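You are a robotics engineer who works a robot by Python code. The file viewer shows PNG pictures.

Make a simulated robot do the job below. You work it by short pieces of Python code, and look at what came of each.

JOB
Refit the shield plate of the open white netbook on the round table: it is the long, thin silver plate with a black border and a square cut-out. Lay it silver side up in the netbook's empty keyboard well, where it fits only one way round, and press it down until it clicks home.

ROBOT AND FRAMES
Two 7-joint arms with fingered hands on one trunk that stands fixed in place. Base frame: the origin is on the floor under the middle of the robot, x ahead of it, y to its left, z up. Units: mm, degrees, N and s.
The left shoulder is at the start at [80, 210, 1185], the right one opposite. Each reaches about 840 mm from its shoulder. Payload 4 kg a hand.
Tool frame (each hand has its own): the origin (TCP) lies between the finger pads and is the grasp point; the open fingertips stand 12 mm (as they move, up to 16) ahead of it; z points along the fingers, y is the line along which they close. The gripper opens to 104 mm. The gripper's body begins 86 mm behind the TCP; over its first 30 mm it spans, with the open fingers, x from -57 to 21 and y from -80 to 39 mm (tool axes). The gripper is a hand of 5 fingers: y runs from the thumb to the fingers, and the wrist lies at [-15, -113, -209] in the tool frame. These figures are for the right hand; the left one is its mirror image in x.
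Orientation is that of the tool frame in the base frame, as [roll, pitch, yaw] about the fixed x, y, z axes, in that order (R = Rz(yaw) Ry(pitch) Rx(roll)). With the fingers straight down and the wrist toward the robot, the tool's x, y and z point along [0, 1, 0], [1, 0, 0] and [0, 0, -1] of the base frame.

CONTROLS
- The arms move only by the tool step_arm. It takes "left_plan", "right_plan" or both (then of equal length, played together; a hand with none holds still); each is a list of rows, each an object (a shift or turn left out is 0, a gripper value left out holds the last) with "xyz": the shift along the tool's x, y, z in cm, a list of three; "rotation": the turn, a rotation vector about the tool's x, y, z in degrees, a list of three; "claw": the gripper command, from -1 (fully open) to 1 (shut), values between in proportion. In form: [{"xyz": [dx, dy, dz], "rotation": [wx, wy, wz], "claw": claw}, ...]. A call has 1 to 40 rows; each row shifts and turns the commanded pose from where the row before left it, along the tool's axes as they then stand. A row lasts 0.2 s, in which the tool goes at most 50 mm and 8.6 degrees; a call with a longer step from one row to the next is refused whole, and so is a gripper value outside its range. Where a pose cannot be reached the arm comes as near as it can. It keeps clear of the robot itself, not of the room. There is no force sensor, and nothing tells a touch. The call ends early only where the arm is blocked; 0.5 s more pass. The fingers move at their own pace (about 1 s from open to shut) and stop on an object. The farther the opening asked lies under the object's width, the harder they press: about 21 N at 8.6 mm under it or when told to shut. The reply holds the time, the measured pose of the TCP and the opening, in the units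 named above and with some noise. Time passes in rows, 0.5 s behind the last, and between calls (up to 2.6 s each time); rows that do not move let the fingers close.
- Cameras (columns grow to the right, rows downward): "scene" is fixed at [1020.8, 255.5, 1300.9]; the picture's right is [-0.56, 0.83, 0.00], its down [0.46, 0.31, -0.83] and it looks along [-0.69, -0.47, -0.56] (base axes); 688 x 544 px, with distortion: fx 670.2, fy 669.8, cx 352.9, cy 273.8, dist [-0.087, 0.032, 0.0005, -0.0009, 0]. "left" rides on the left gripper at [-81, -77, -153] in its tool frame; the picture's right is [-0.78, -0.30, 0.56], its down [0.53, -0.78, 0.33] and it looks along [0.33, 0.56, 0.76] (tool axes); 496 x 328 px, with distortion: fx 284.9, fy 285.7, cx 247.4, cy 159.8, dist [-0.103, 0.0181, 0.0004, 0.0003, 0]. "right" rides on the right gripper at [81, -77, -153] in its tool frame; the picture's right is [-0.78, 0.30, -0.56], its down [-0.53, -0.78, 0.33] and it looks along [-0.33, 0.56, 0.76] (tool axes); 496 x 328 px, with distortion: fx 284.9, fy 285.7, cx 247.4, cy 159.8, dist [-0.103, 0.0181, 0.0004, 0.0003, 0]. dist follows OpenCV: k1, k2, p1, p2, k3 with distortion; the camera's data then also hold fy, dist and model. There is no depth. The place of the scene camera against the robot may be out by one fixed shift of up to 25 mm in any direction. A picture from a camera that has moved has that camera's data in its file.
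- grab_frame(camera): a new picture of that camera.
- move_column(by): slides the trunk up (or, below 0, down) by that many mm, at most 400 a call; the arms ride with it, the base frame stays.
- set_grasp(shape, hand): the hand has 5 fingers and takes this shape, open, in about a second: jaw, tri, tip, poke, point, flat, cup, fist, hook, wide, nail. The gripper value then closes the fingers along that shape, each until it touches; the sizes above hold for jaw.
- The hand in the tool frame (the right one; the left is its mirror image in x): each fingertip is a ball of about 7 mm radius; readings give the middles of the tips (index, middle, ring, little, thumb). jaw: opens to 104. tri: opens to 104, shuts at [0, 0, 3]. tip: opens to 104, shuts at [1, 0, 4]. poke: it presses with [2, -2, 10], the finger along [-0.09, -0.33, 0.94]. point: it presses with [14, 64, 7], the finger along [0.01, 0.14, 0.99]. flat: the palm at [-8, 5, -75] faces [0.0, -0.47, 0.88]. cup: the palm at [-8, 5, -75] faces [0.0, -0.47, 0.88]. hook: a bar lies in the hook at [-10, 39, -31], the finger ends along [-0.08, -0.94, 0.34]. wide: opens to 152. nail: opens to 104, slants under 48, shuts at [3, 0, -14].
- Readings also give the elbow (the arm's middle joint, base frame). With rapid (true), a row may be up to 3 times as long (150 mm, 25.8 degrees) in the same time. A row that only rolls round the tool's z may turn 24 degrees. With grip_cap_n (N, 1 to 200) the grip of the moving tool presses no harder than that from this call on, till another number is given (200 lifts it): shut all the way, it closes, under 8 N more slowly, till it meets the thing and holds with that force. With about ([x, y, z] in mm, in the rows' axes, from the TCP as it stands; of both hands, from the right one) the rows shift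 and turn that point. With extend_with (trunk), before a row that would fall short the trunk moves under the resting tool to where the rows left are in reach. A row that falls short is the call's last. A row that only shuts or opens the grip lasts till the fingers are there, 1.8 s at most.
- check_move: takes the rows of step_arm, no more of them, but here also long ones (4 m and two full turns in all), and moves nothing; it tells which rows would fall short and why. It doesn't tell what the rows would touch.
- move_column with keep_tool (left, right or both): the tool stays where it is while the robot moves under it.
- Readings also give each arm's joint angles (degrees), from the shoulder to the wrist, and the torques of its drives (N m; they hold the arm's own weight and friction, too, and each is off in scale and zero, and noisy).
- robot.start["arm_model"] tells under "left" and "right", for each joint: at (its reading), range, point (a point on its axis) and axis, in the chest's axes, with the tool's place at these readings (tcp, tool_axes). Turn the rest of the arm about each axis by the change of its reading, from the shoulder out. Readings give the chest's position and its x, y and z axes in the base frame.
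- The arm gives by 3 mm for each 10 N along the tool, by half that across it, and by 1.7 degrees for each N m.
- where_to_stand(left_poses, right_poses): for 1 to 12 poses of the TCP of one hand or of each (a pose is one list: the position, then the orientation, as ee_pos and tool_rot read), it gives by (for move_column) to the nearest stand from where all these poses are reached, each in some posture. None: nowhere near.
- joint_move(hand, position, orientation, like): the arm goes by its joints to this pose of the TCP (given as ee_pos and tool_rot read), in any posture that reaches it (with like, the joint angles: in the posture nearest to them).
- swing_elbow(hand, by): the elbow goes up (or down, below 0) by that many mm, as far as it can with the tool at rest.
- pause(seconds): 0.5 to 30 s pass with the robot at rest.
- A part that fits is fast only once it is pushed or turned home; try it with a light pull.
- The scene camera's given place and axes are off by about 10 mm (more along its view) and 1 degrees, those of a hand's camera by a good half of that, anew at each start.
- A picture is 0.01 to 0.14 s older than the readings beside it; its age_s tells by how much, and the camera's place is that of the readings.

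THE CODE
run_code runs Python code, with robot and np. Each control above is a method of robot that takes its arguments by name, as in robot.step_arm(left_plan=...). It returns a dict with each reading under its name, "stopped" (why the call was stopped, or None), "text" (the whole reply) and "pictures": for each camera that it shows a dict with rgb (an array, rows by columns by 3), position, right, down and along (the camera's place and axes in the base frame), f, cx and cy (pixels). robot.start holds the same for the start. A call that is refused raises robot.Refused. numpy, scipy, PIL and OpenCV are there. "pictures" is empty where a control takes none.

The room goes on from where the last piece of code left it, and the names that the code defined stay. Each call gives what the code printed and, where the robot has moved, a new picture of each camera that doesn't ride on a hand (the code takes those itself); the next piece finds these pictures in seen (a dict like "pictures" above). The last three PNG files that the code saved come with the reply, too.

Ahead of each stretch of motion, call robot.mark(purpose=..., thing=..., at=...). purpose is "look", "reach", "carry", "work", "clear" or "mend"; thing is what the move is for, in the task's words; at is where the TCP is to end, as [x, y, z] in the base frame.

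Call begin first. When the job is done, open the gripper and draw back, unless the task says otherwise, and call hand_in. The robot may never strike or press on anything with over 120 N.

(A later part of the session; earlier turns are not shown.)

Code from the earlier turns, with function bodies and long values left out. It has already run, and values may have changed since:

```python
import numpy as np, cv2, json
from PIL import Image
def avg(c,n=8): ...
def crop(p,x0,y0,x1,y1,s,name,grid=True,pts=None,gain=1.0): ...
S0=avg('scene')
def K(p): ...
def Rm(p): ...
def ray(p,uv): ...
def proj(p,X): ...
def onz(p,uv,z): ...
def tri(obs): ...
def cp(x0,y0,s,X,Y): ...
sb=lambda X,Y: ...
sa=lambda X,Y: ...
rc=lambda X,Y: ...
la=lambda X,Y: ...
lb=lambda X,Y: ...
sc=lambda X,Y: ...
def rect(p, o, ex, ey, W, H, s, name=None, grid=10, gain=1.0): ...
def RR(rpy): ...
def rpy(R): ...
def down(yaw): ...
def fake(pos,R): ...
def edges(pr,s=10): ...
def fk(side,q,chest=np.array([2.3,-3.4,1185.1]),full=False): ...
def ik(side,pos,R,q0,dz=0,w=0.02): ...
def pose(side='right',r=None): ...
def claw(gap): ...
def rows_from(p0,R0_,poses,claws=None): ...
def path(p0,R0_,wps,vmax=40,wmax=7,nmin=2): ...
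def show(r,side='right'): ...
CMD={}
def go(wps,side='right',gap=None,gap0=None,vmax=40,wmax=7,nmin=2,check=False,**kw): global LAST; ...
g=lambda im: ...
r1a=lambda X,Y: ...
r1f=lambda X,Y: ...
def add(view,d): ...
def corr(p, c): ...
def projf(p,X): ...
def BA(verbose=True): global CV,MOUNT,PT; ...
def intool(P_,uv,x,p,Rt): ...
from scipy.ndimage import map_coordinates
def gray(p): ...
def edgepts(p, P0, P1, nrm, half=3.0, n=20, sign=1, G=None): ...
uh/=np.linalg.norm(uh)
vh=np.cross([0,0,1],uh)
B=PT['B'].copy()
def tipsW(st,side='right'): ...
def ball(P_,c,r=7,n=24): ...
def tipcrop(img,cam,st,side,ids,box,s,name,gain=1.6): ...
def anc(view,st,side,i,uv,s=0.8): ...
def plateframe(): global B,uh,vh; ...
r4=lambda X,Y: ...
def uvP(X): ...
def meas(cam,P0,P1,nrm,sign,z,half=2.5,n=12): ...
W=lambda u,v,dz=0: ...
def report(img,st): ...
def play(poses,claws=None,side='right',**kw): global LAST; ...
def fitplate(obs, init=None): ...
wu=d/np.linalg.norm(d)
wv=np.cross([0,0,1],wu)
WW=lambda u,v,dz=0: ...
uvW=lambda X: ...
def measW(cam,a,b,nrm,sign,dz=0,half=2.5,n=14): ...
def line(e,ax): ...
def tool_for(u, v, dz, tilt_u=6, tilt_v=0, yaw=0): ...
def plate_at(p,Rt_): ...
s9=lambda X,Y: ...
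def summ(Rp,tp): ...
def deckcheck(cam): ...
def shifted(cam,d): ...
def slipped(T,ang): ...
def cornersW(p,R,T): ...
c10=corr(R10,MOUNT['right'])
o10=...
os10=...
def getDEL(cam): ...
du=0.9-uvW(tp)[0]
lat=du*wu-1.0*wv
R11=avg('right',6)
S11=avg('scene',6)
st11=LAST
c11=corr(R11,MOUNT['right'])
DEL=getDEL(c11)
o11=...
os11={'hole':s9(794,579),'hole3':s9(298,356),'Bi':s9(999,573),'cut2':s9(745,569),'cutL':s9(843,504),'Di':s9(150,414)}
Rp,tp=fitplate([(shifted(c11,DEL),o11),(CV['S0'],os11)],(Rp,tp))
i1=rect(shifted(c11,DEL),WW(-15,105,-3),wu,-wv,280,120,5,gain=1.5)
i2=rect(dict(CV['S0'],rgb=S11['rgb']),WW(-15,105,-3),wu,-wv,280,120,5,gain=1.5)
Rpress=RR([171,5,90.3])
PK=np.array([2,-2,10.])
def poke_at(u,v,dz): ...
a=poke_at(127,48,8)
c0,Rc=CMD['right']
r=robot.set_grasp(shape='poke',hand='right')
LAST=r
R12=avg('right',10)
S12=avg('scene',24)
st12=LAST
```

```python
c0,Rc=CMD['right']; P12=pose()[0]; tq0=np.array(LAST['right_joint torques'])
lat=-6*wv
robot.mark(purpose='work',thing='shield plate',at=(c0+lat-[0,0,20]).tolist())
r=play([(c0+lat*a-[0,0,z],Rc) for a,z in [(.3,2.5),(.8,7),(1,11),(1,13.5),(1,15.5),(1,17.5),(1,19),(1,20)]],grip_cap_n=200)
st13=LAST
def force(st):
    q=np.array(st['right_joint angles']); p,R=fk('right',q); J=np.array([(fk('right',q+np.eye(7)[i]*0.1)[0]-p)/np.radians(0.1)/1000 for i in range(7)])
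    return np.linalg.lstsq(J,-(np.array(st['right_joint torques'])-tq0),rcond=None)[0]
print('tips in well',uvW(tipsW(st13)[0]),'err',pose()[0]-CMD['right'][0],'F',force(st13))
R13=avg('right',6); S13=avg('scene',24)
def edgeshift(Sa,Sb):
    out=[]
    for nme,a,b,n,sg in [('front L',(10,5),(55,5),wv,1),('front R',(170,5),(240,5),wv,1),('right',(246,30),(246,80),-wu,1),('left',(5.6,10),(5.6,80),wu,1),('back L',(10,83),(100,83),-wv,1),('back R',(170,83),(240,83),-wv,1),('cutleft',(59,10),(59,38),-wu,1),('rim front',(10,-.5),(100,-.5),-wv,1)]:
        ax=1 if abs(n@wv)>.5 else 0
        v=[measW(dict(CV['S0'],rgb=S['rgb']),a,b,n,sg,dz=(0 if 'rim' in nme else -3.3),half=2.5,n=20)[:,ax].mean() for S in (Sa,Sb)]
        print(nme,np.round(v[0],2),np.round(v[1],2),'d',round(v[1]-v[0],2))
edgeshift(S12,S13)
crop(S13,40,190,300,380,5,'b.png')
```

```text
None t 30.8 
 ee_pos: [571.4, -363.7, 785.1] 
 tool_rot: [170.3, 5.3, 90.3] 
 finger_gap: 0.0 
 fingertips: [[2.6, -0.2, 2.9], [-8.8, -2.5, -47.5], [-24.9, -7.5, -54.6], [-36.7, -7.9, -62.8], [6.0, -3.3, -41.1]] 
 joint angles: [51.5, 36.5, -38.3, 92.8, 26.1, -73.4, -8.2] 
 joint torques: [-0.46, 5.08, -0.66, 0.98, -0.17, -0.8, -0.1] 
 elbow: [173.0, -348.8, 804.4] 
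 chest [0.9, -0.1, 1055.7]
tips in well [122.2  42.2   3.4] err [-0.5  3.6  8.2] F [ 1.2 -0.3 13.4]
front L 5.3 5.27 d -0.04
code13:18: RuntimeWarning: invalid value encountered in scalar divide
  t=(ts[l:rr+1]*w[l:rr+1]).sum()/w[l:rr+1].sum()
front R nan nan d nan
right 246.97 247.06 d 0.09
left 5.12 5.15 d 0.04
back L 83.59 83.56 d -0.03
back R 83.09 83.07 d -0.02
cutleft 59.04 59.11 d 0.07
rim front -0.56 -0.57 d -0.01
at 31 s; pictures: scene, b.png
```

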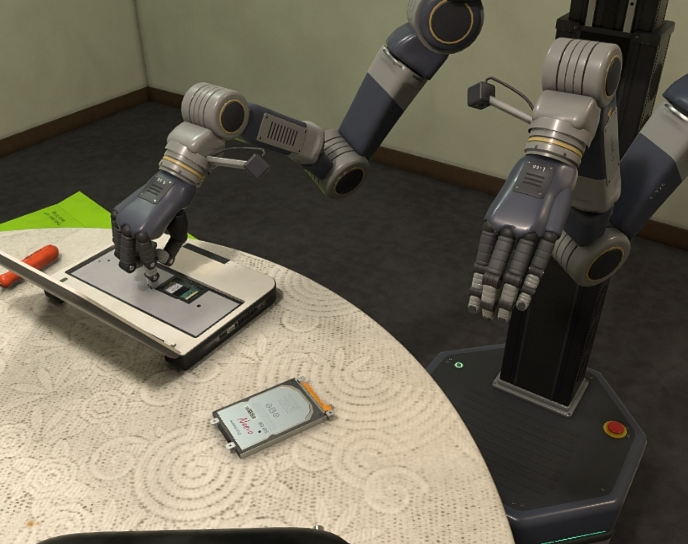

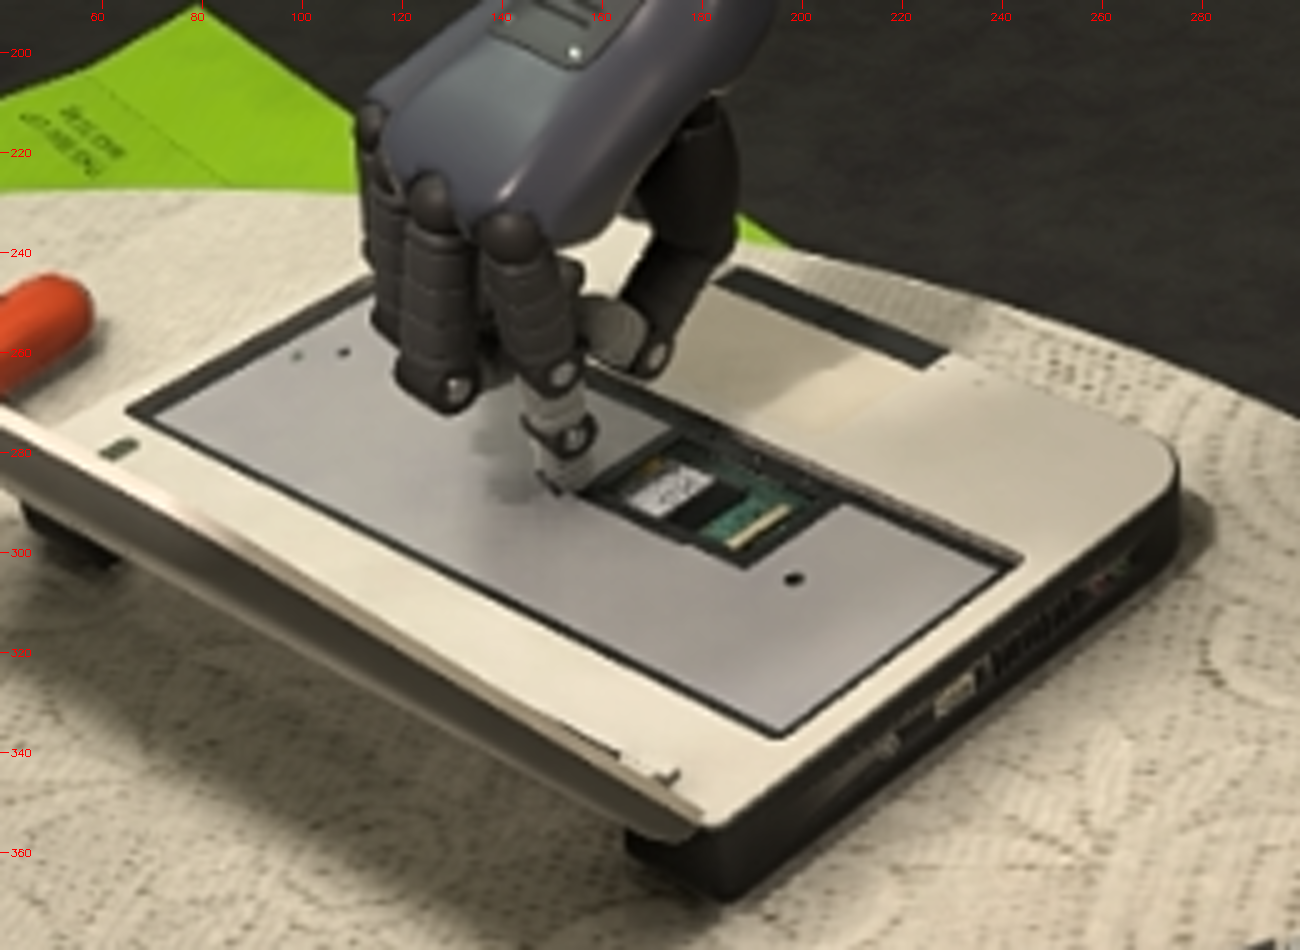

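```python
c0,Rc=CMD['right']
d=5*wu+4*wv-np.array([0,0,6.5])
robot.mark(purpose='work',thing='shield plate',at=(c0+d).tolist())
r=play([(c0+d*a,Rc) for a in (.2,.5,.8,1)])
st14=LAST
print('tips in well',uvW(tipsW(st14)[0]),'err',pose()[0]-CMD['right'][0],'F',force(st14))
R14=avg('right',6); S14=avg('scene',24)
edgeshift(S12,S14)
crop(S14,40,190,300,380,5,'b.png')
```

```text
None t 32.1 
 ee_pos: [575.6, -365.7, 785.8] 
 tool_rot: [170.1, 5.0, 90.6] 
 finger_gap: 0.0 
 fingertips: [[2.9, -3.5, 1.1], [-8.8, -2.5, -47.5], [-24.9, -7.5, -54.6], [-36.7, -7.9, -62.8], [6.0, -3.3, -41.1]] 
 joint angles: [51.1, 37.2, -38.0, 91.2, 26.9, -72.5, -8.6] 
 joint torques: [2.71, 3.91, -0.07, -2.72, -1.85, -1.58, -0.43] 
 elbow: [175.8, -350.6, 807.1] 
 chest [-0.6, 1.7, 1056.1]
tips in well [123.8  42.8   5.3] err [-0.4  6.5 15.4] F [-0.8  6.8 20.7]
front L 5.3 5.28 d -0.02
front R nan nan d nan
right 246.97 247.08 d 0.11
left 5.12 5.16 d 0.05
back L 83.59 83.59 d 0.0
back R 83.09 83.08 d -0.01
cutleft 59.04 59.12 d 0.08
rim front -0.56 -0.55 d 0.0
at 32 s; pictures: scene, b.png
```

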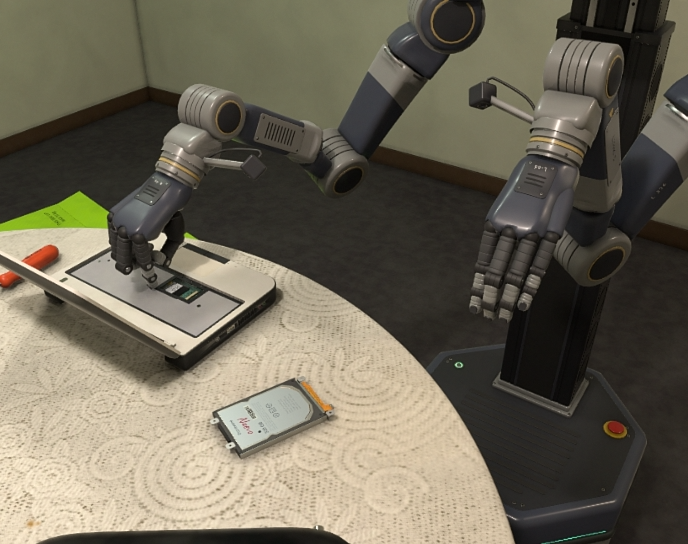

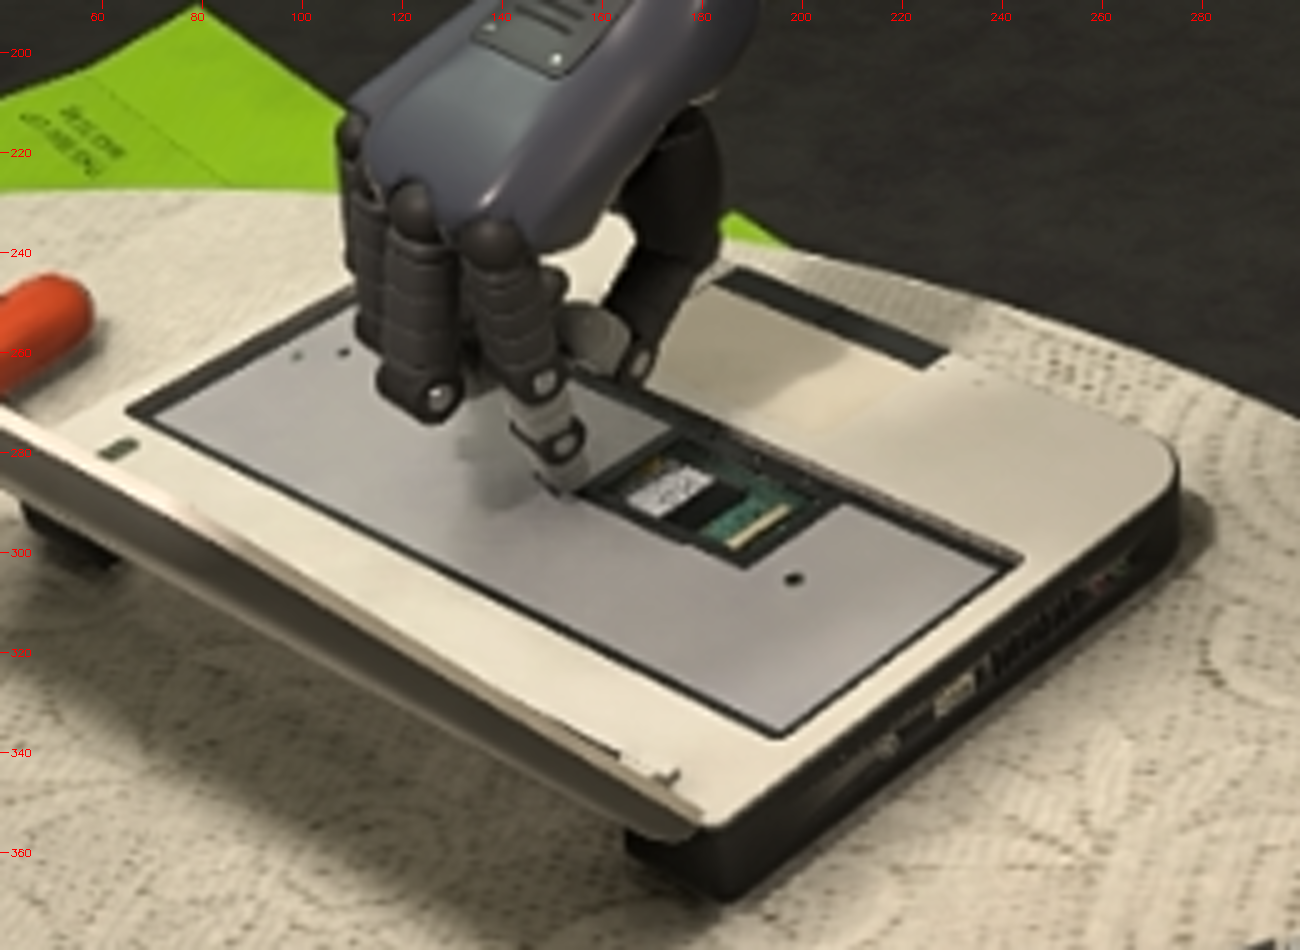

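```python
def profile(cam,O,e_t,e_n,t0,t1,n0,n1,step=0.05):
    G=gray(cam); ns=np.arange(n0,n1,step); ts=np.linspace(t0,t1,60)
    X=O+ts[:,None,None]*e_t+ns[None,:,None]*e_n; uv=projf(cam,X.reshape(-1,3))
    return ns,map_coordinates(G,[uv[:,1],uv[:,0]],order=3,mode='nearest').reshape(len(ts),-1).mean(0)
def band(ns,pr):
    i=pr.argmin(); lo=pr[i]; a=pr[:12].mean(); b=pr[-12:].mean()
    l=np.where(pr[:i]>(a+lo)/2)[0].max(); r_=i+np.where(pr[i:]>(b+lo)/2)[0].min(); return np.round([ns[l],ns[r_],ns[r_]-ns[l]],2).tolist()
def tang(cam,X,e): d=X-cam['position']; return round(float(-(d@e)/d[2]),2)
for nme in ['S0','R2','R3','R4']:
    cam=CV[nme]
    print(nme,'AB',band(*profile(cam,B,uh,vh,20,50,-4,9)),tang(cam,W(35,0),vh),'CD',band(*profile(cam,B,uh,vh,20,60,78,92)),tang(cam,W(40,87),vh),'BC',band(*profile(cam,B,vh,uh,15,70,-4,9)),tang(cam,W(0,40),uh),
      'cutL',band(*profile(cam,B,vh,uh,12,30,54,68)),tang(cam,W(60,20),uh),'cutTop',band(*profile(cam,B,uh,vh,67,76,31,45)),tang(cam,W(70,38),vh))
# height of plate in the well: silver edges in scene and hand views, each against deck marks
c12=corr(R12,MOUNT['right']); c13=corr(R13,MOUNT['right']); cS=dict(CV['S0'],rgb=S12['rgb'])
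import matplotlib; matplotlib.use('Agg'); import matplotlib.pyplot as plt
fig,ax=plt.subplots(3,2,figsize=(15,11))
for cam,l in [(c11,'R11'),(c12,'R12'),(CV['R1'],'R1 empty')]:
    ax[0,0].plot(*profile(cam,WW(0,0),wu,wv,15,60,72,96),label=l); ax[1,0].plot(*profile(cam,WW(0,0),wv,wu,55,80,-14,12),label=l); ax[2,0].plot(*profile(cam,WW(0,0),wv,wu,28,42,236,260),label=l)
for cam,l in [(cS,'S12'),(CV['S0'],'S0 empty')]:
    ax[0,1].plot(*profile(cam,WW(0,0),wu,wv,10,55,-6,16),label=l); ax[1,1].plot(*profile(cam,WW(0,0),wu,wv,10,100,76,96),label=l); ax[2,1].plot(*profile(cam,WW(0,0),wv,wu,50,80,236,260),label=l)
for a_,t in zip(ax.ravel(),['back (hand)','front (scene)','left (hand)','back (scene)','right (hand)','right (scene)']): a_.set_title(t); a_.legend(); a_.grid()
plt.tight_layout(); plt.savefig('a.png',dpi=90)
for cam,l in [(c11,'R11'),(c12,'R12'),(CV['R1'],'R1'),(cS,'S')]: print(l,'tan v back',tang(cam,WW(37,89),wv),'front',tang(cam,WW(32,0),wv),'tan u left',tang(cam,WW(0,67),wu),'right',tang(cam,WW(252,35),wu))
```

```text
S0 AB [-0.65, 4.1, 4.75] -0.81 CD [82.5, 88.0, 5.5] -0.65 BC [-0.15, 4.6, 4.75] -0.46 cutL [58.2, 64.35, 6.15] -0.35 cutTop [35.1, 40.65, 5.55] -0.74
R2 AB [-0.5, 4.45, 4.95] 0.05 CD [82.75, 87.55, 4.8] 0.3 BC [-0.55, 4.25, 4.8] -0.07 cutL [58.0, 63.75, 5.75] 0.1 cutTop [35.15, 40.95, 5.8] 0.16
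R3 AB [-0.6, 4.45, 5.05] 0.08 CD [83.0, 87.9, 4.9] 0.48 BC [-0.65, 4.25, 4.9] -0.11 cutL [58.15, 64.0, 5.85] 0.16 cutTop [35.1, 41.25, 6.15] 0.25
R4 AB [-0.6, 4.45, 5.05] 0.07 CD [82.55, 87.55, 5.0] 0.61 BC [-0.25, 4.75, 5.0] -0.21 cutL [58.2, 64.1, 5.9] 0.16 cutTop [34.75, 41.0, 6.25] 0.3
Traceback (most recent call last):
  File "code40", line 16, in <module>
    import matplotlib; matplotlib.use('Agg'); import matplotlib.pyplot as plt
    ^^^^^^^^^^^^^^^^^
ModuleNotFoundError: No module named 'matplotlib'
at 32 s; pictures: none, as the robot has not moved
```

```python
def plot(curves,title,W_=700,H_=330):
    im=np.full((H_,W_,3),255,np.uint8); x0,x1=curves[0][0][0],curves[0][0][-1]
    for x in range(int(np.ceil(x0)),int(x1)+1):
        X=int((x-x0)/(x1-x0)*(W_-1)); cv2.line(im,(X,0),(X,H_),(220,220,220),1)
        if x%2==0: cv2.putText(im,str(x),(X-8,H_-4),0,.35,(0,0,0),1)
    for (ns,pr),c in zip(curves,[(255,0,0),(0,150,0),(0,0,255),(200,0,200)]):
        cv2.polylines(im,[np.c_[(ns-x0)/(x1-x0)*(W_-1),H_-20-pr*(H_-30)/255].astype(np.int32)],False,c,1)
    cv2.putText(im,title,(250,15),0,.5,(0,0,0),1); return im
H=[c11,c12,CV['R1']]; Sx=[cS,CV['S0']]
rows_=[np.hstack([plot([profile(c,WW(0,0),wu,wv,15,60,72,96) for c in H],'back hand'),plot([profile(c,WW(0,0),wu,wv,10,55,-6,16) for c in Sx],'front scene')]),
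np.hstack([plot([profile(c,WW(0,0),wv,wu,55,80,-14,12) for c in H],'left hand'),plot([profile(c,WW(0,0),wu,wv,10,100,76,96) for c in Sx],'back scene')]),
np.hstack([plot([profile(c,WW(0,0),wv,wu,32,44,236,260) for c in H],'right hand'),plot([profile(c,WW(0,0),wv,wu,50,80,236,260) for c in Sx],'right scene')]),
np.hstack([plot([profile(c,WW(0,0),wu,wv,25,50,-6,16) for c in H],'front hand'),plot([profile(c,WW(0,0),wv,wu,15,75,-14,12) for c in Sx],'left scene')])]
Image.fromarray(np.vstack(rows_)).save('a.png')
for cam,l in [(c11,'R11'),(c12,'R12'),(CV['R1'],'R1'),(cS,'S')]: print(l,'tan v back',tang(cam,WW(37,89),wv),'front',tang(cam,WW(32,0),wv),'tan u left',tang(cam,WW(0,67),wu),'right',tang(cam,WW(252,35),wu))
```

```text
R11 tan v back 0.89 front 0.2 tan u left -0.19 right 1.79
R12 tan v back 0.92 front 0.32 tan u left -0.28 right 1.42
R1 tan v back 0.93 front 0.6 tan u left -0.49 right 0.44
S tan v back -0.81 front -0.99 tan u left 0.98 right 1.49
at 32 s; pictures: a.png
```

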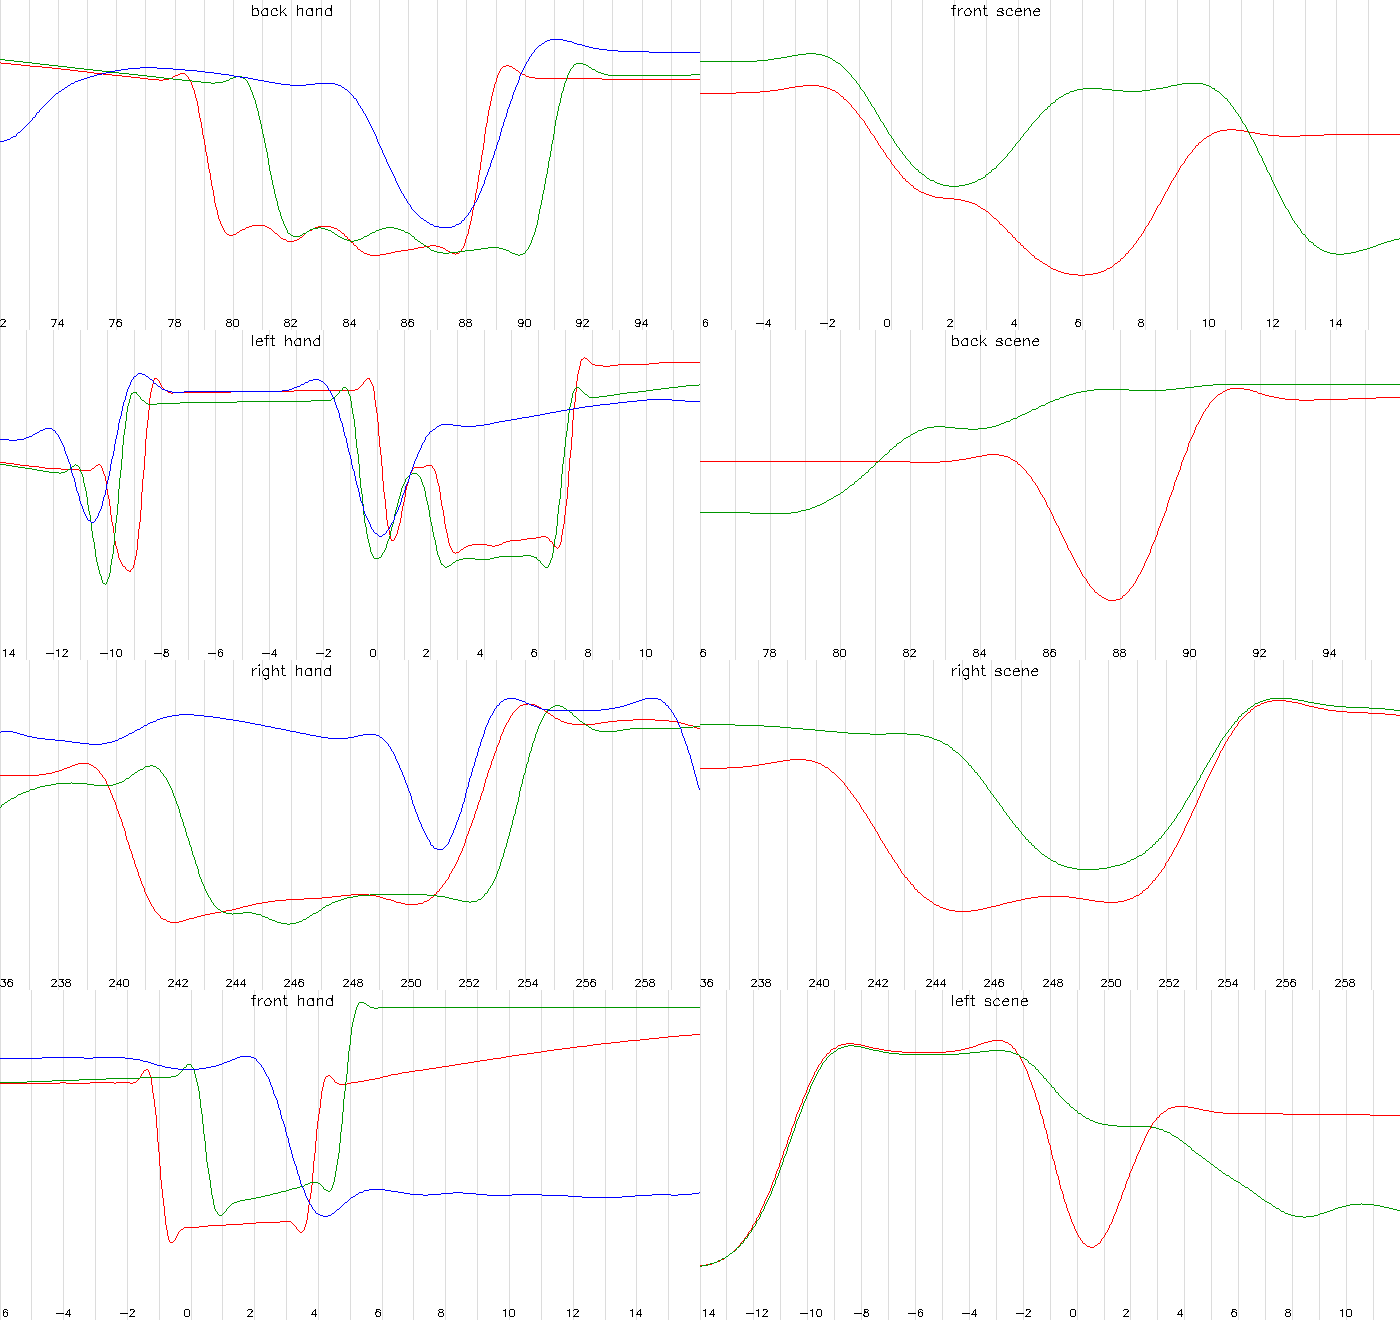

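```python
c0,Rc=CMD['right']
TIP=np.array([1.8,2.5,3.7])
def tip_at(u,v,dz,R=None): R=Rc if R is None else R; return WW(u,v,dz)-R@TIP
print(uvW(c0+Rc@TIP))
a=tip_at(126,47,5); b=tip_at(116,35,11); c=tip_at(104,23,7)
robot.mark(purpose='work',thing='shield plate',at=c.tolist())
r=go([(a,Rc),(b,Rc),(c,Rc)],vmax=8)
st15=LAST; print('tip',uvW(tipsW(st15)[0]),'err',pose()[0]-CMD['right'][0],'F',force(st15))
R15=avg('right',6); S15=avg('scene',24); edgeshift(S12,S15)
crop(S15,40,190,300,380,5,'b.png'); crop(R15,0,0,496,328,3,'a.png',gain=1.2)
```

```text
[131.6  49.5 -11.6]
None t 34.1 
 ee_pos: [547.1, -343.9, 788.9] 
 tool_rot: [171.1, 5.3, 90.5] 
 finger_gap: 0.0 
 fingertips: [[1.1, 0.7, 2.6], [-8.8, -2.5, -47.5], [-24.9, -7.5, -54.6], [-36.7, -7.9, -62.8], [6.0, -3.3, -41.1]] 
 joint angles: [52.9, 33.8, -40.4, 100.1, 24.2, -78.0, -5.4] 
 joint torques: [-0.55, 9.79, 1.45, 5.57, 0.12, 0.82, 0.08] 
 elbow: [160.8, -340.2, 797.5] 
 chest [2.3, -1.8, 1055.7]
tip [103.8  18.7   7.8] err [-2.3  0.9 -0. ] F [ 3.1 -1.   0.9]
front L 5.3 5.05 d -0.25
front R nan 4.7 d nan
right 246.97 247.5 d 0.53
left 5.12 5.39 d 0.27
back L 83.59 83.4 d -0.19
back R 83.09 82.94 d -0.15
cutleft 59.04 59.46 d 0.42
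rim front -0.56 -0.53 d 0.02
at 34 s; pictures: scene, b.png, a.png
```

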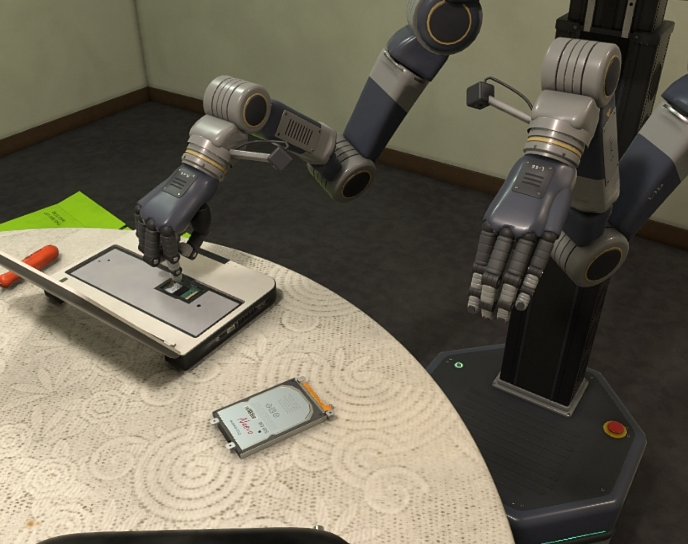

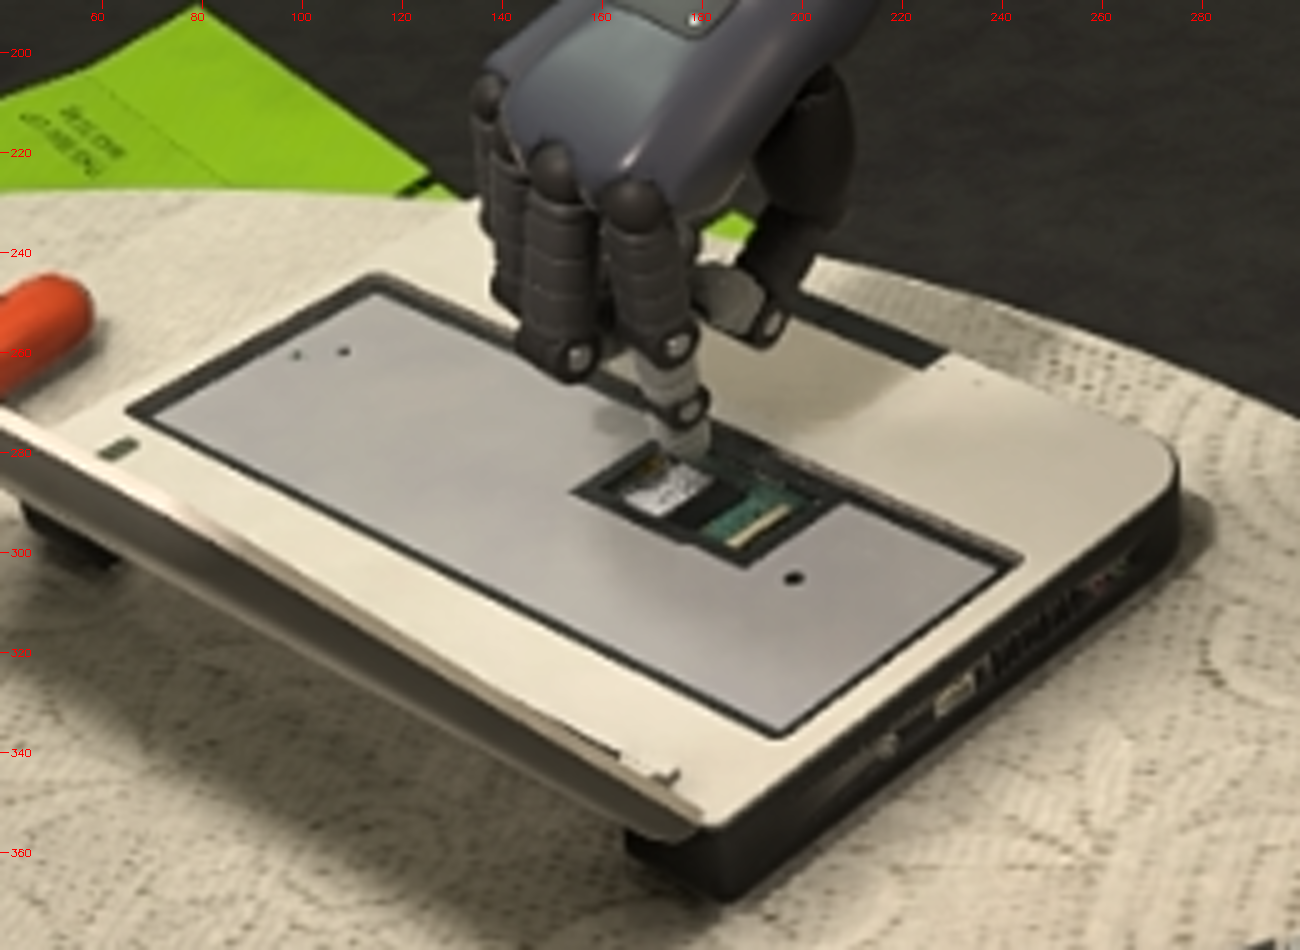

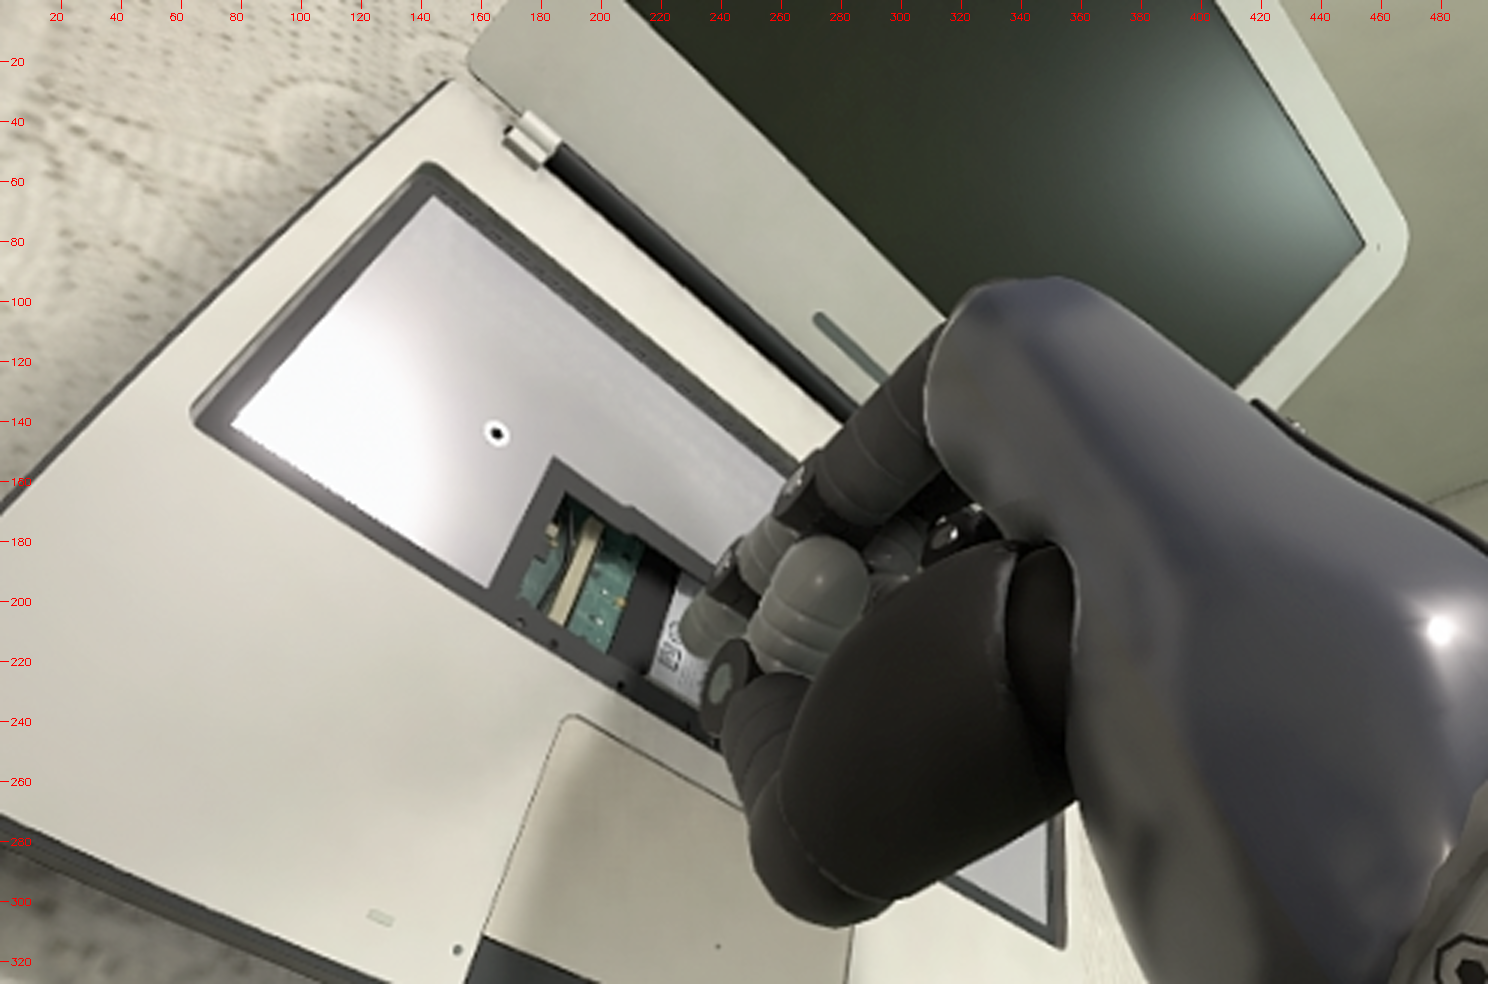

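```python
def cross(ns,pr,x0,sign,half=1.6):
    m=(ns>x0-half)&(ns<x0+half); d=np.gradient(pr)*sign; d=np.where(m,d,-1e9); i=d.argmax()
    w=np.clip(d-0.4*d[i],0,None); l=i;r_=i
    while w[l-1]>0:l-=1
    while w[r_+1]>0:r_+=1
    return (ns[l:r_+1]*w[l:r_+1]).sum()/w[l:r_+1].sum()
def handgaps(cam,name):
    ns,pr=profile(cam,WW(0,0),wu,wv,15,50,-8,98); rb=cross(ns,pr,89.5,1,3); sbk=cross(ns,pr,rb-9.7,-1)
    ns2,pr2=profile(cam,WW(0,0),wu,wv,25,40,-8,98); sf=cross(ns2,pr2,4,1,2.5); rf=cross(ns2,pr2,sf-4.3,-1)
    ns,pr=profile(cam,WW(0,0),wv,wu,55,78,-14,20); sl_=cross(ns,pr,7,1,2.5); rl=cross(ns,pr,sl_-7.4,-1,1.2); ol=cross(ns,pr,rl-8.8,1,1.2)
    tb,tf,tl=tang(cam,WW(32,85),wv),tang(cam,WW(32,3),wv),tang(cam,WW(3,66),wu)
    sc=(sbk-sf+(tb-tf)*3.5)/77.4
    print(name,'scale %.4f back %.2f (tan %.2f) -> a %.2f | front %.2f (tan %.2f) -> f %.2f | left %.2f (tan %.2f) -> l %.2f | rimw %.2f'%(sc,rb-sbk,tb,(rb-sbk)/sc-tb*3.5,sf-rf,tf,(sf-rf)/sc+tf*3.5,sl_-rl,tl,(sl_-rl)/sc+tl*3.5,rl-ol))
for n_,im in [('R11',R11),('R12',R12),('R13',R13),('R14',R14),('R15',R15)]: handgaps(corr(im,MOUNT['right']),n_)
edgeshift(S11,S12)
```

```text
R11 scale 1.0004 back 9.42 (tan 0.86) -> a 6.41 | front 4.88 (tan 0.22) -> f 5.65 | left 7.02 (tan -0.16) -> l 6.46 | rimw 8.83
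R12 scale 1.0112 back 9.66 (tan 0.89) -> a 6.44 | front 4.38 (tan 0.34) -> f 5.53 | left 7.51 (tan -0.26) -> l 6.52 | rimw 8.93
R13 scale 1.0079 back 9.90 (tan 1.06) -> a 6.11 | front 4.10 (tan 0.44) -> f 5.61 | left 7.41 (tan -0.27) -> l 6.41 | rimw 8.88
R14 scale 1.0054 back 9.80 (tan 1.02) -> a 6.18 | front 4.26 (tan 0.40) -> f 5.64 | left 7.45 (tan -0.29) -> l 6.40 | rimw 8.87
R15 scale 1.0082 back 9.46 (tan 1.17) -> a 5.29 | front 4.15 (tan 0.58) -> f 6.15 | left 6.70 (tan -0.11) -> l 6.26 | rimw 8.89
front L 5.31 5.3 d -0.0
front R nan nan d nan
right 246.96 246.97 d 0.01
left 5.11 5.12 d 0.0
back L 83.58 83.59 d 0.01
back R 83.09 83.09 d 0.0
cutleft 59.04 59.04 d -0.0
rim front -0.55 -0.56 d -0.01
at 34 s; pictures: none, as the robot has not moved
```

```python
c0,Rc=CMD['right']; t0=uvW(tipsW(st15)[0]); tq0=np.array(st15['right_joint torques'])
rel=lambda u,v,z: c0+(u-t0[0])*wu+(v-t0[1])*wv+np.array([0,0,z-t0[2]])
robot.mark(purpose='work',thing='shield plate',at=rel(116,21.5,-0.2).tolist())
r=play([(rel(*x),Rc) for x in [(104.5,20,5.5),(106,21.5,2),(108.5,21.5,0),(111.5,21.5,-.2),(114,21.5,-.2),(116,21.5,-.2)]])
st16=LAST; print('tip',uvW(tipsW(st16)[0]),'err',pose()[0]-CMD['right'][0],'F',force(st16))
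R16=avg('right',6); S16=avg('scene',24); edgeshift(S15,S16); handgaps(corr(R16,MOUNT['right']),'R16')
crop(S16,100,220,260,340,8,'b.png',gain=1.3); crop(R16,120,100,330,300,5,'a.png',gain=1.3)
```

```text
None t 35.5 
 ee_pos: [550.7, -354.0, 780.8] 
 tool_rot: [171.1, 5.1, 90.6] 
 finger_gap: 0.0 
 fingertips: [[1.8, -0.2, 2.9], [-8.8, -2.5, -47.5], [-24.9, -7.5, -54.6], [-36.7, -7.9, -62.8], [6.0, -3.3, -41.1]] 
 joint angles: [53.6, 33.5, -39.9, 97.9, 25.1, -76.0, -7.6] 
 joint torques: [1.16, 9.73, 1.98, 4.37, -0.63, 0.84, -0.1] 
 elbow: [159.0, -337.4, 796.4] 
 chest [2.4, -1.2, 1056.0]
tip [113.2  21.5  -0.8] err [-1.5  3.  -0.1] F [-0.7  3.5  2.3]
front L 5.05 5.03 d -0.02
front R 4.7 4.55 d -0.15
right 247.5 247.5 d 0.0
left 5.39 5.39 d 0.0
back L 83.4 83.39 d -0.0
back R 82.94 82.95 d 0.01
cutleft 59.46 59.46 d 0.0
rim front -0.53 -0.54 d -0.01
R16 scale 1.0123 back 9.67 (tan 1.21) -> a 5.32 | front 4.09 (tan 0.59) -> f 6.10 | left 6.86 (tan -0.19) -> l 6.11 | rimw 8.92
at 36 s; pictures: scene, b.png, a.png
```

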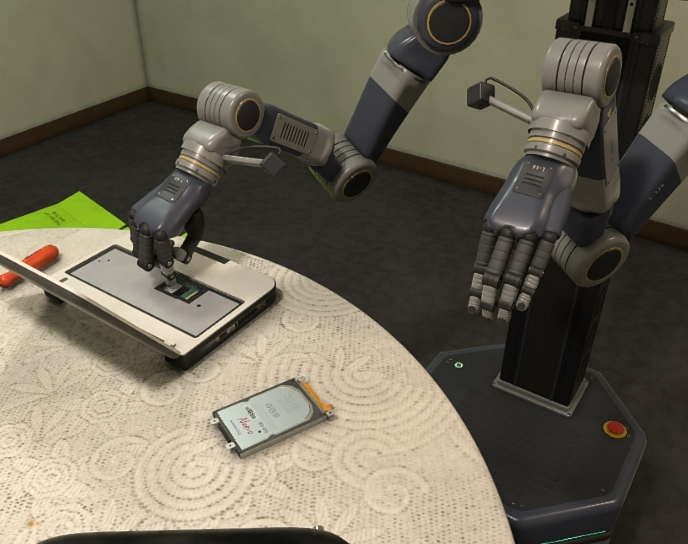

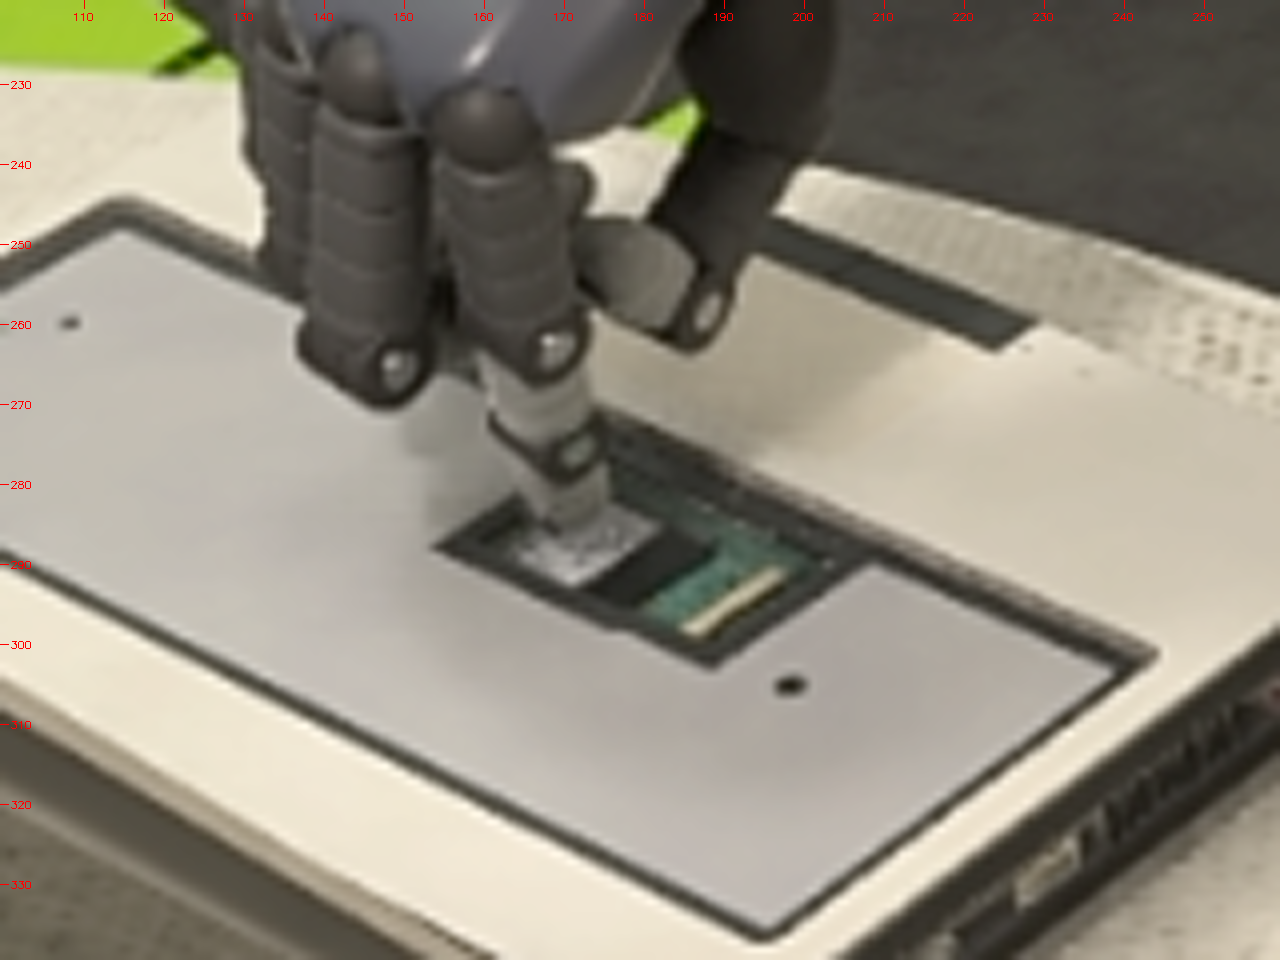

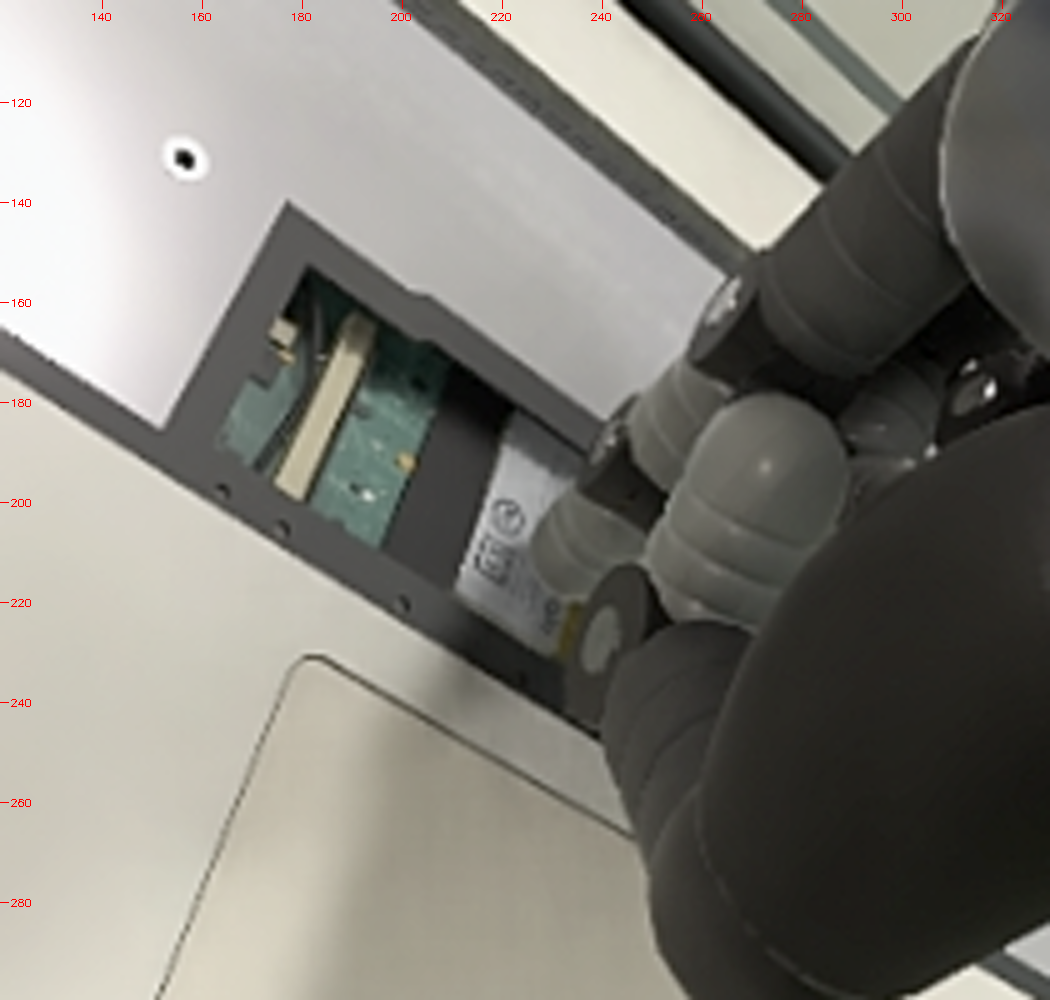

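```python
c0,Rc=CMD['right']
end=np.array([450,-380,900.])
robot.mark(purpose='clear',thing='shield plate',at=end.tolist())
r=go([(c0-7*wu+[0,0,4],Rc),(c0-8*wu+[-5,0,35],Rc),(end,down(90))],vmax=22,gap=104,gap0=0)
r=robot.set_grasp(shape='jaw',hand='right'); LAST=r; show(r)
R17=avg('right',6); S17=avg('scene',16); edgeshift(S15,S17)
crop(R17,0,0,496,328,3,'a.png',gain=1.1)
crop(S17,40,190,300,380,5,'b.png')
dif=np.abs(S17['rgb'].astype(int)-S0['rgb'].astype(int)).max(2); Image.fromarray(np.clip(dif*4,0,255).astype(np.uint8)).resize((1032,816)).save('c.png')
```

```text
None t 38.0 
 ee_pos: [447.6, -378.0, 899.8] 
 tool_rot: [179.6, -0.1, 90.4] 
 finger_gap: 0.0 
 fingertips: [[1.6, 1.3, 2.7], [-8.8, -2.5, -47.5], [-24.9, -7.5, -54.6], [-36.7, -7.9, -62.8], [6.0, -3.3, -41.1]] 
 joint angles: [61.7, 51.2, -31.7, 109.1, 46.6, -108.9, 0.8] 
 joint torques: [-1.08, 10.87, 1.77, 2.35, 0.14, 0.62, 0.1] 
 elbow: [178.1, -413.2, 854.8] 
 chest [2.2, -1.2, 1053.8]
None t 38.9 
 ee_pos: [447.8, -377.8, 899.6] 
 tool_rot: [179.7, -0.1, 90.4] 
 finger_gap: 93.6 
 fingertips: [[6.5, 58.1, 3.0], [-11.0, 52.4, 4.3], [-26.5, 51.1, 2.2], [-42.7, 46.3, -14.1], [0.0, -56.8, 2.1]] 
 joint angles: [61.7, 51.2, -31.7, 109.0, 46.6, -108.9, 0.8] 
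 joint torques: [-0.63, 10.65, 1.66, 2.88, 0.04, 0.87, 0.06] 
 elbow: [176.4, -408.2, 854.1] 
 chest [2.2, -1.1, 1053.8]
front L 5.05 5.05 d 0.0
front R 4.7 4.44 d -0.26
right 247.5 247.51 d 0.02
left 5.39 5.37 d -0.02
back L 83.4 83.4 d 0.0
back R 82.94 82.94 d -0.01
cutleft 59.46 59.46 d 0.0
rim front -0.53 -0.55 d -0.01
at 40 s; pictures: scene, a.png, b.png, c.png
```

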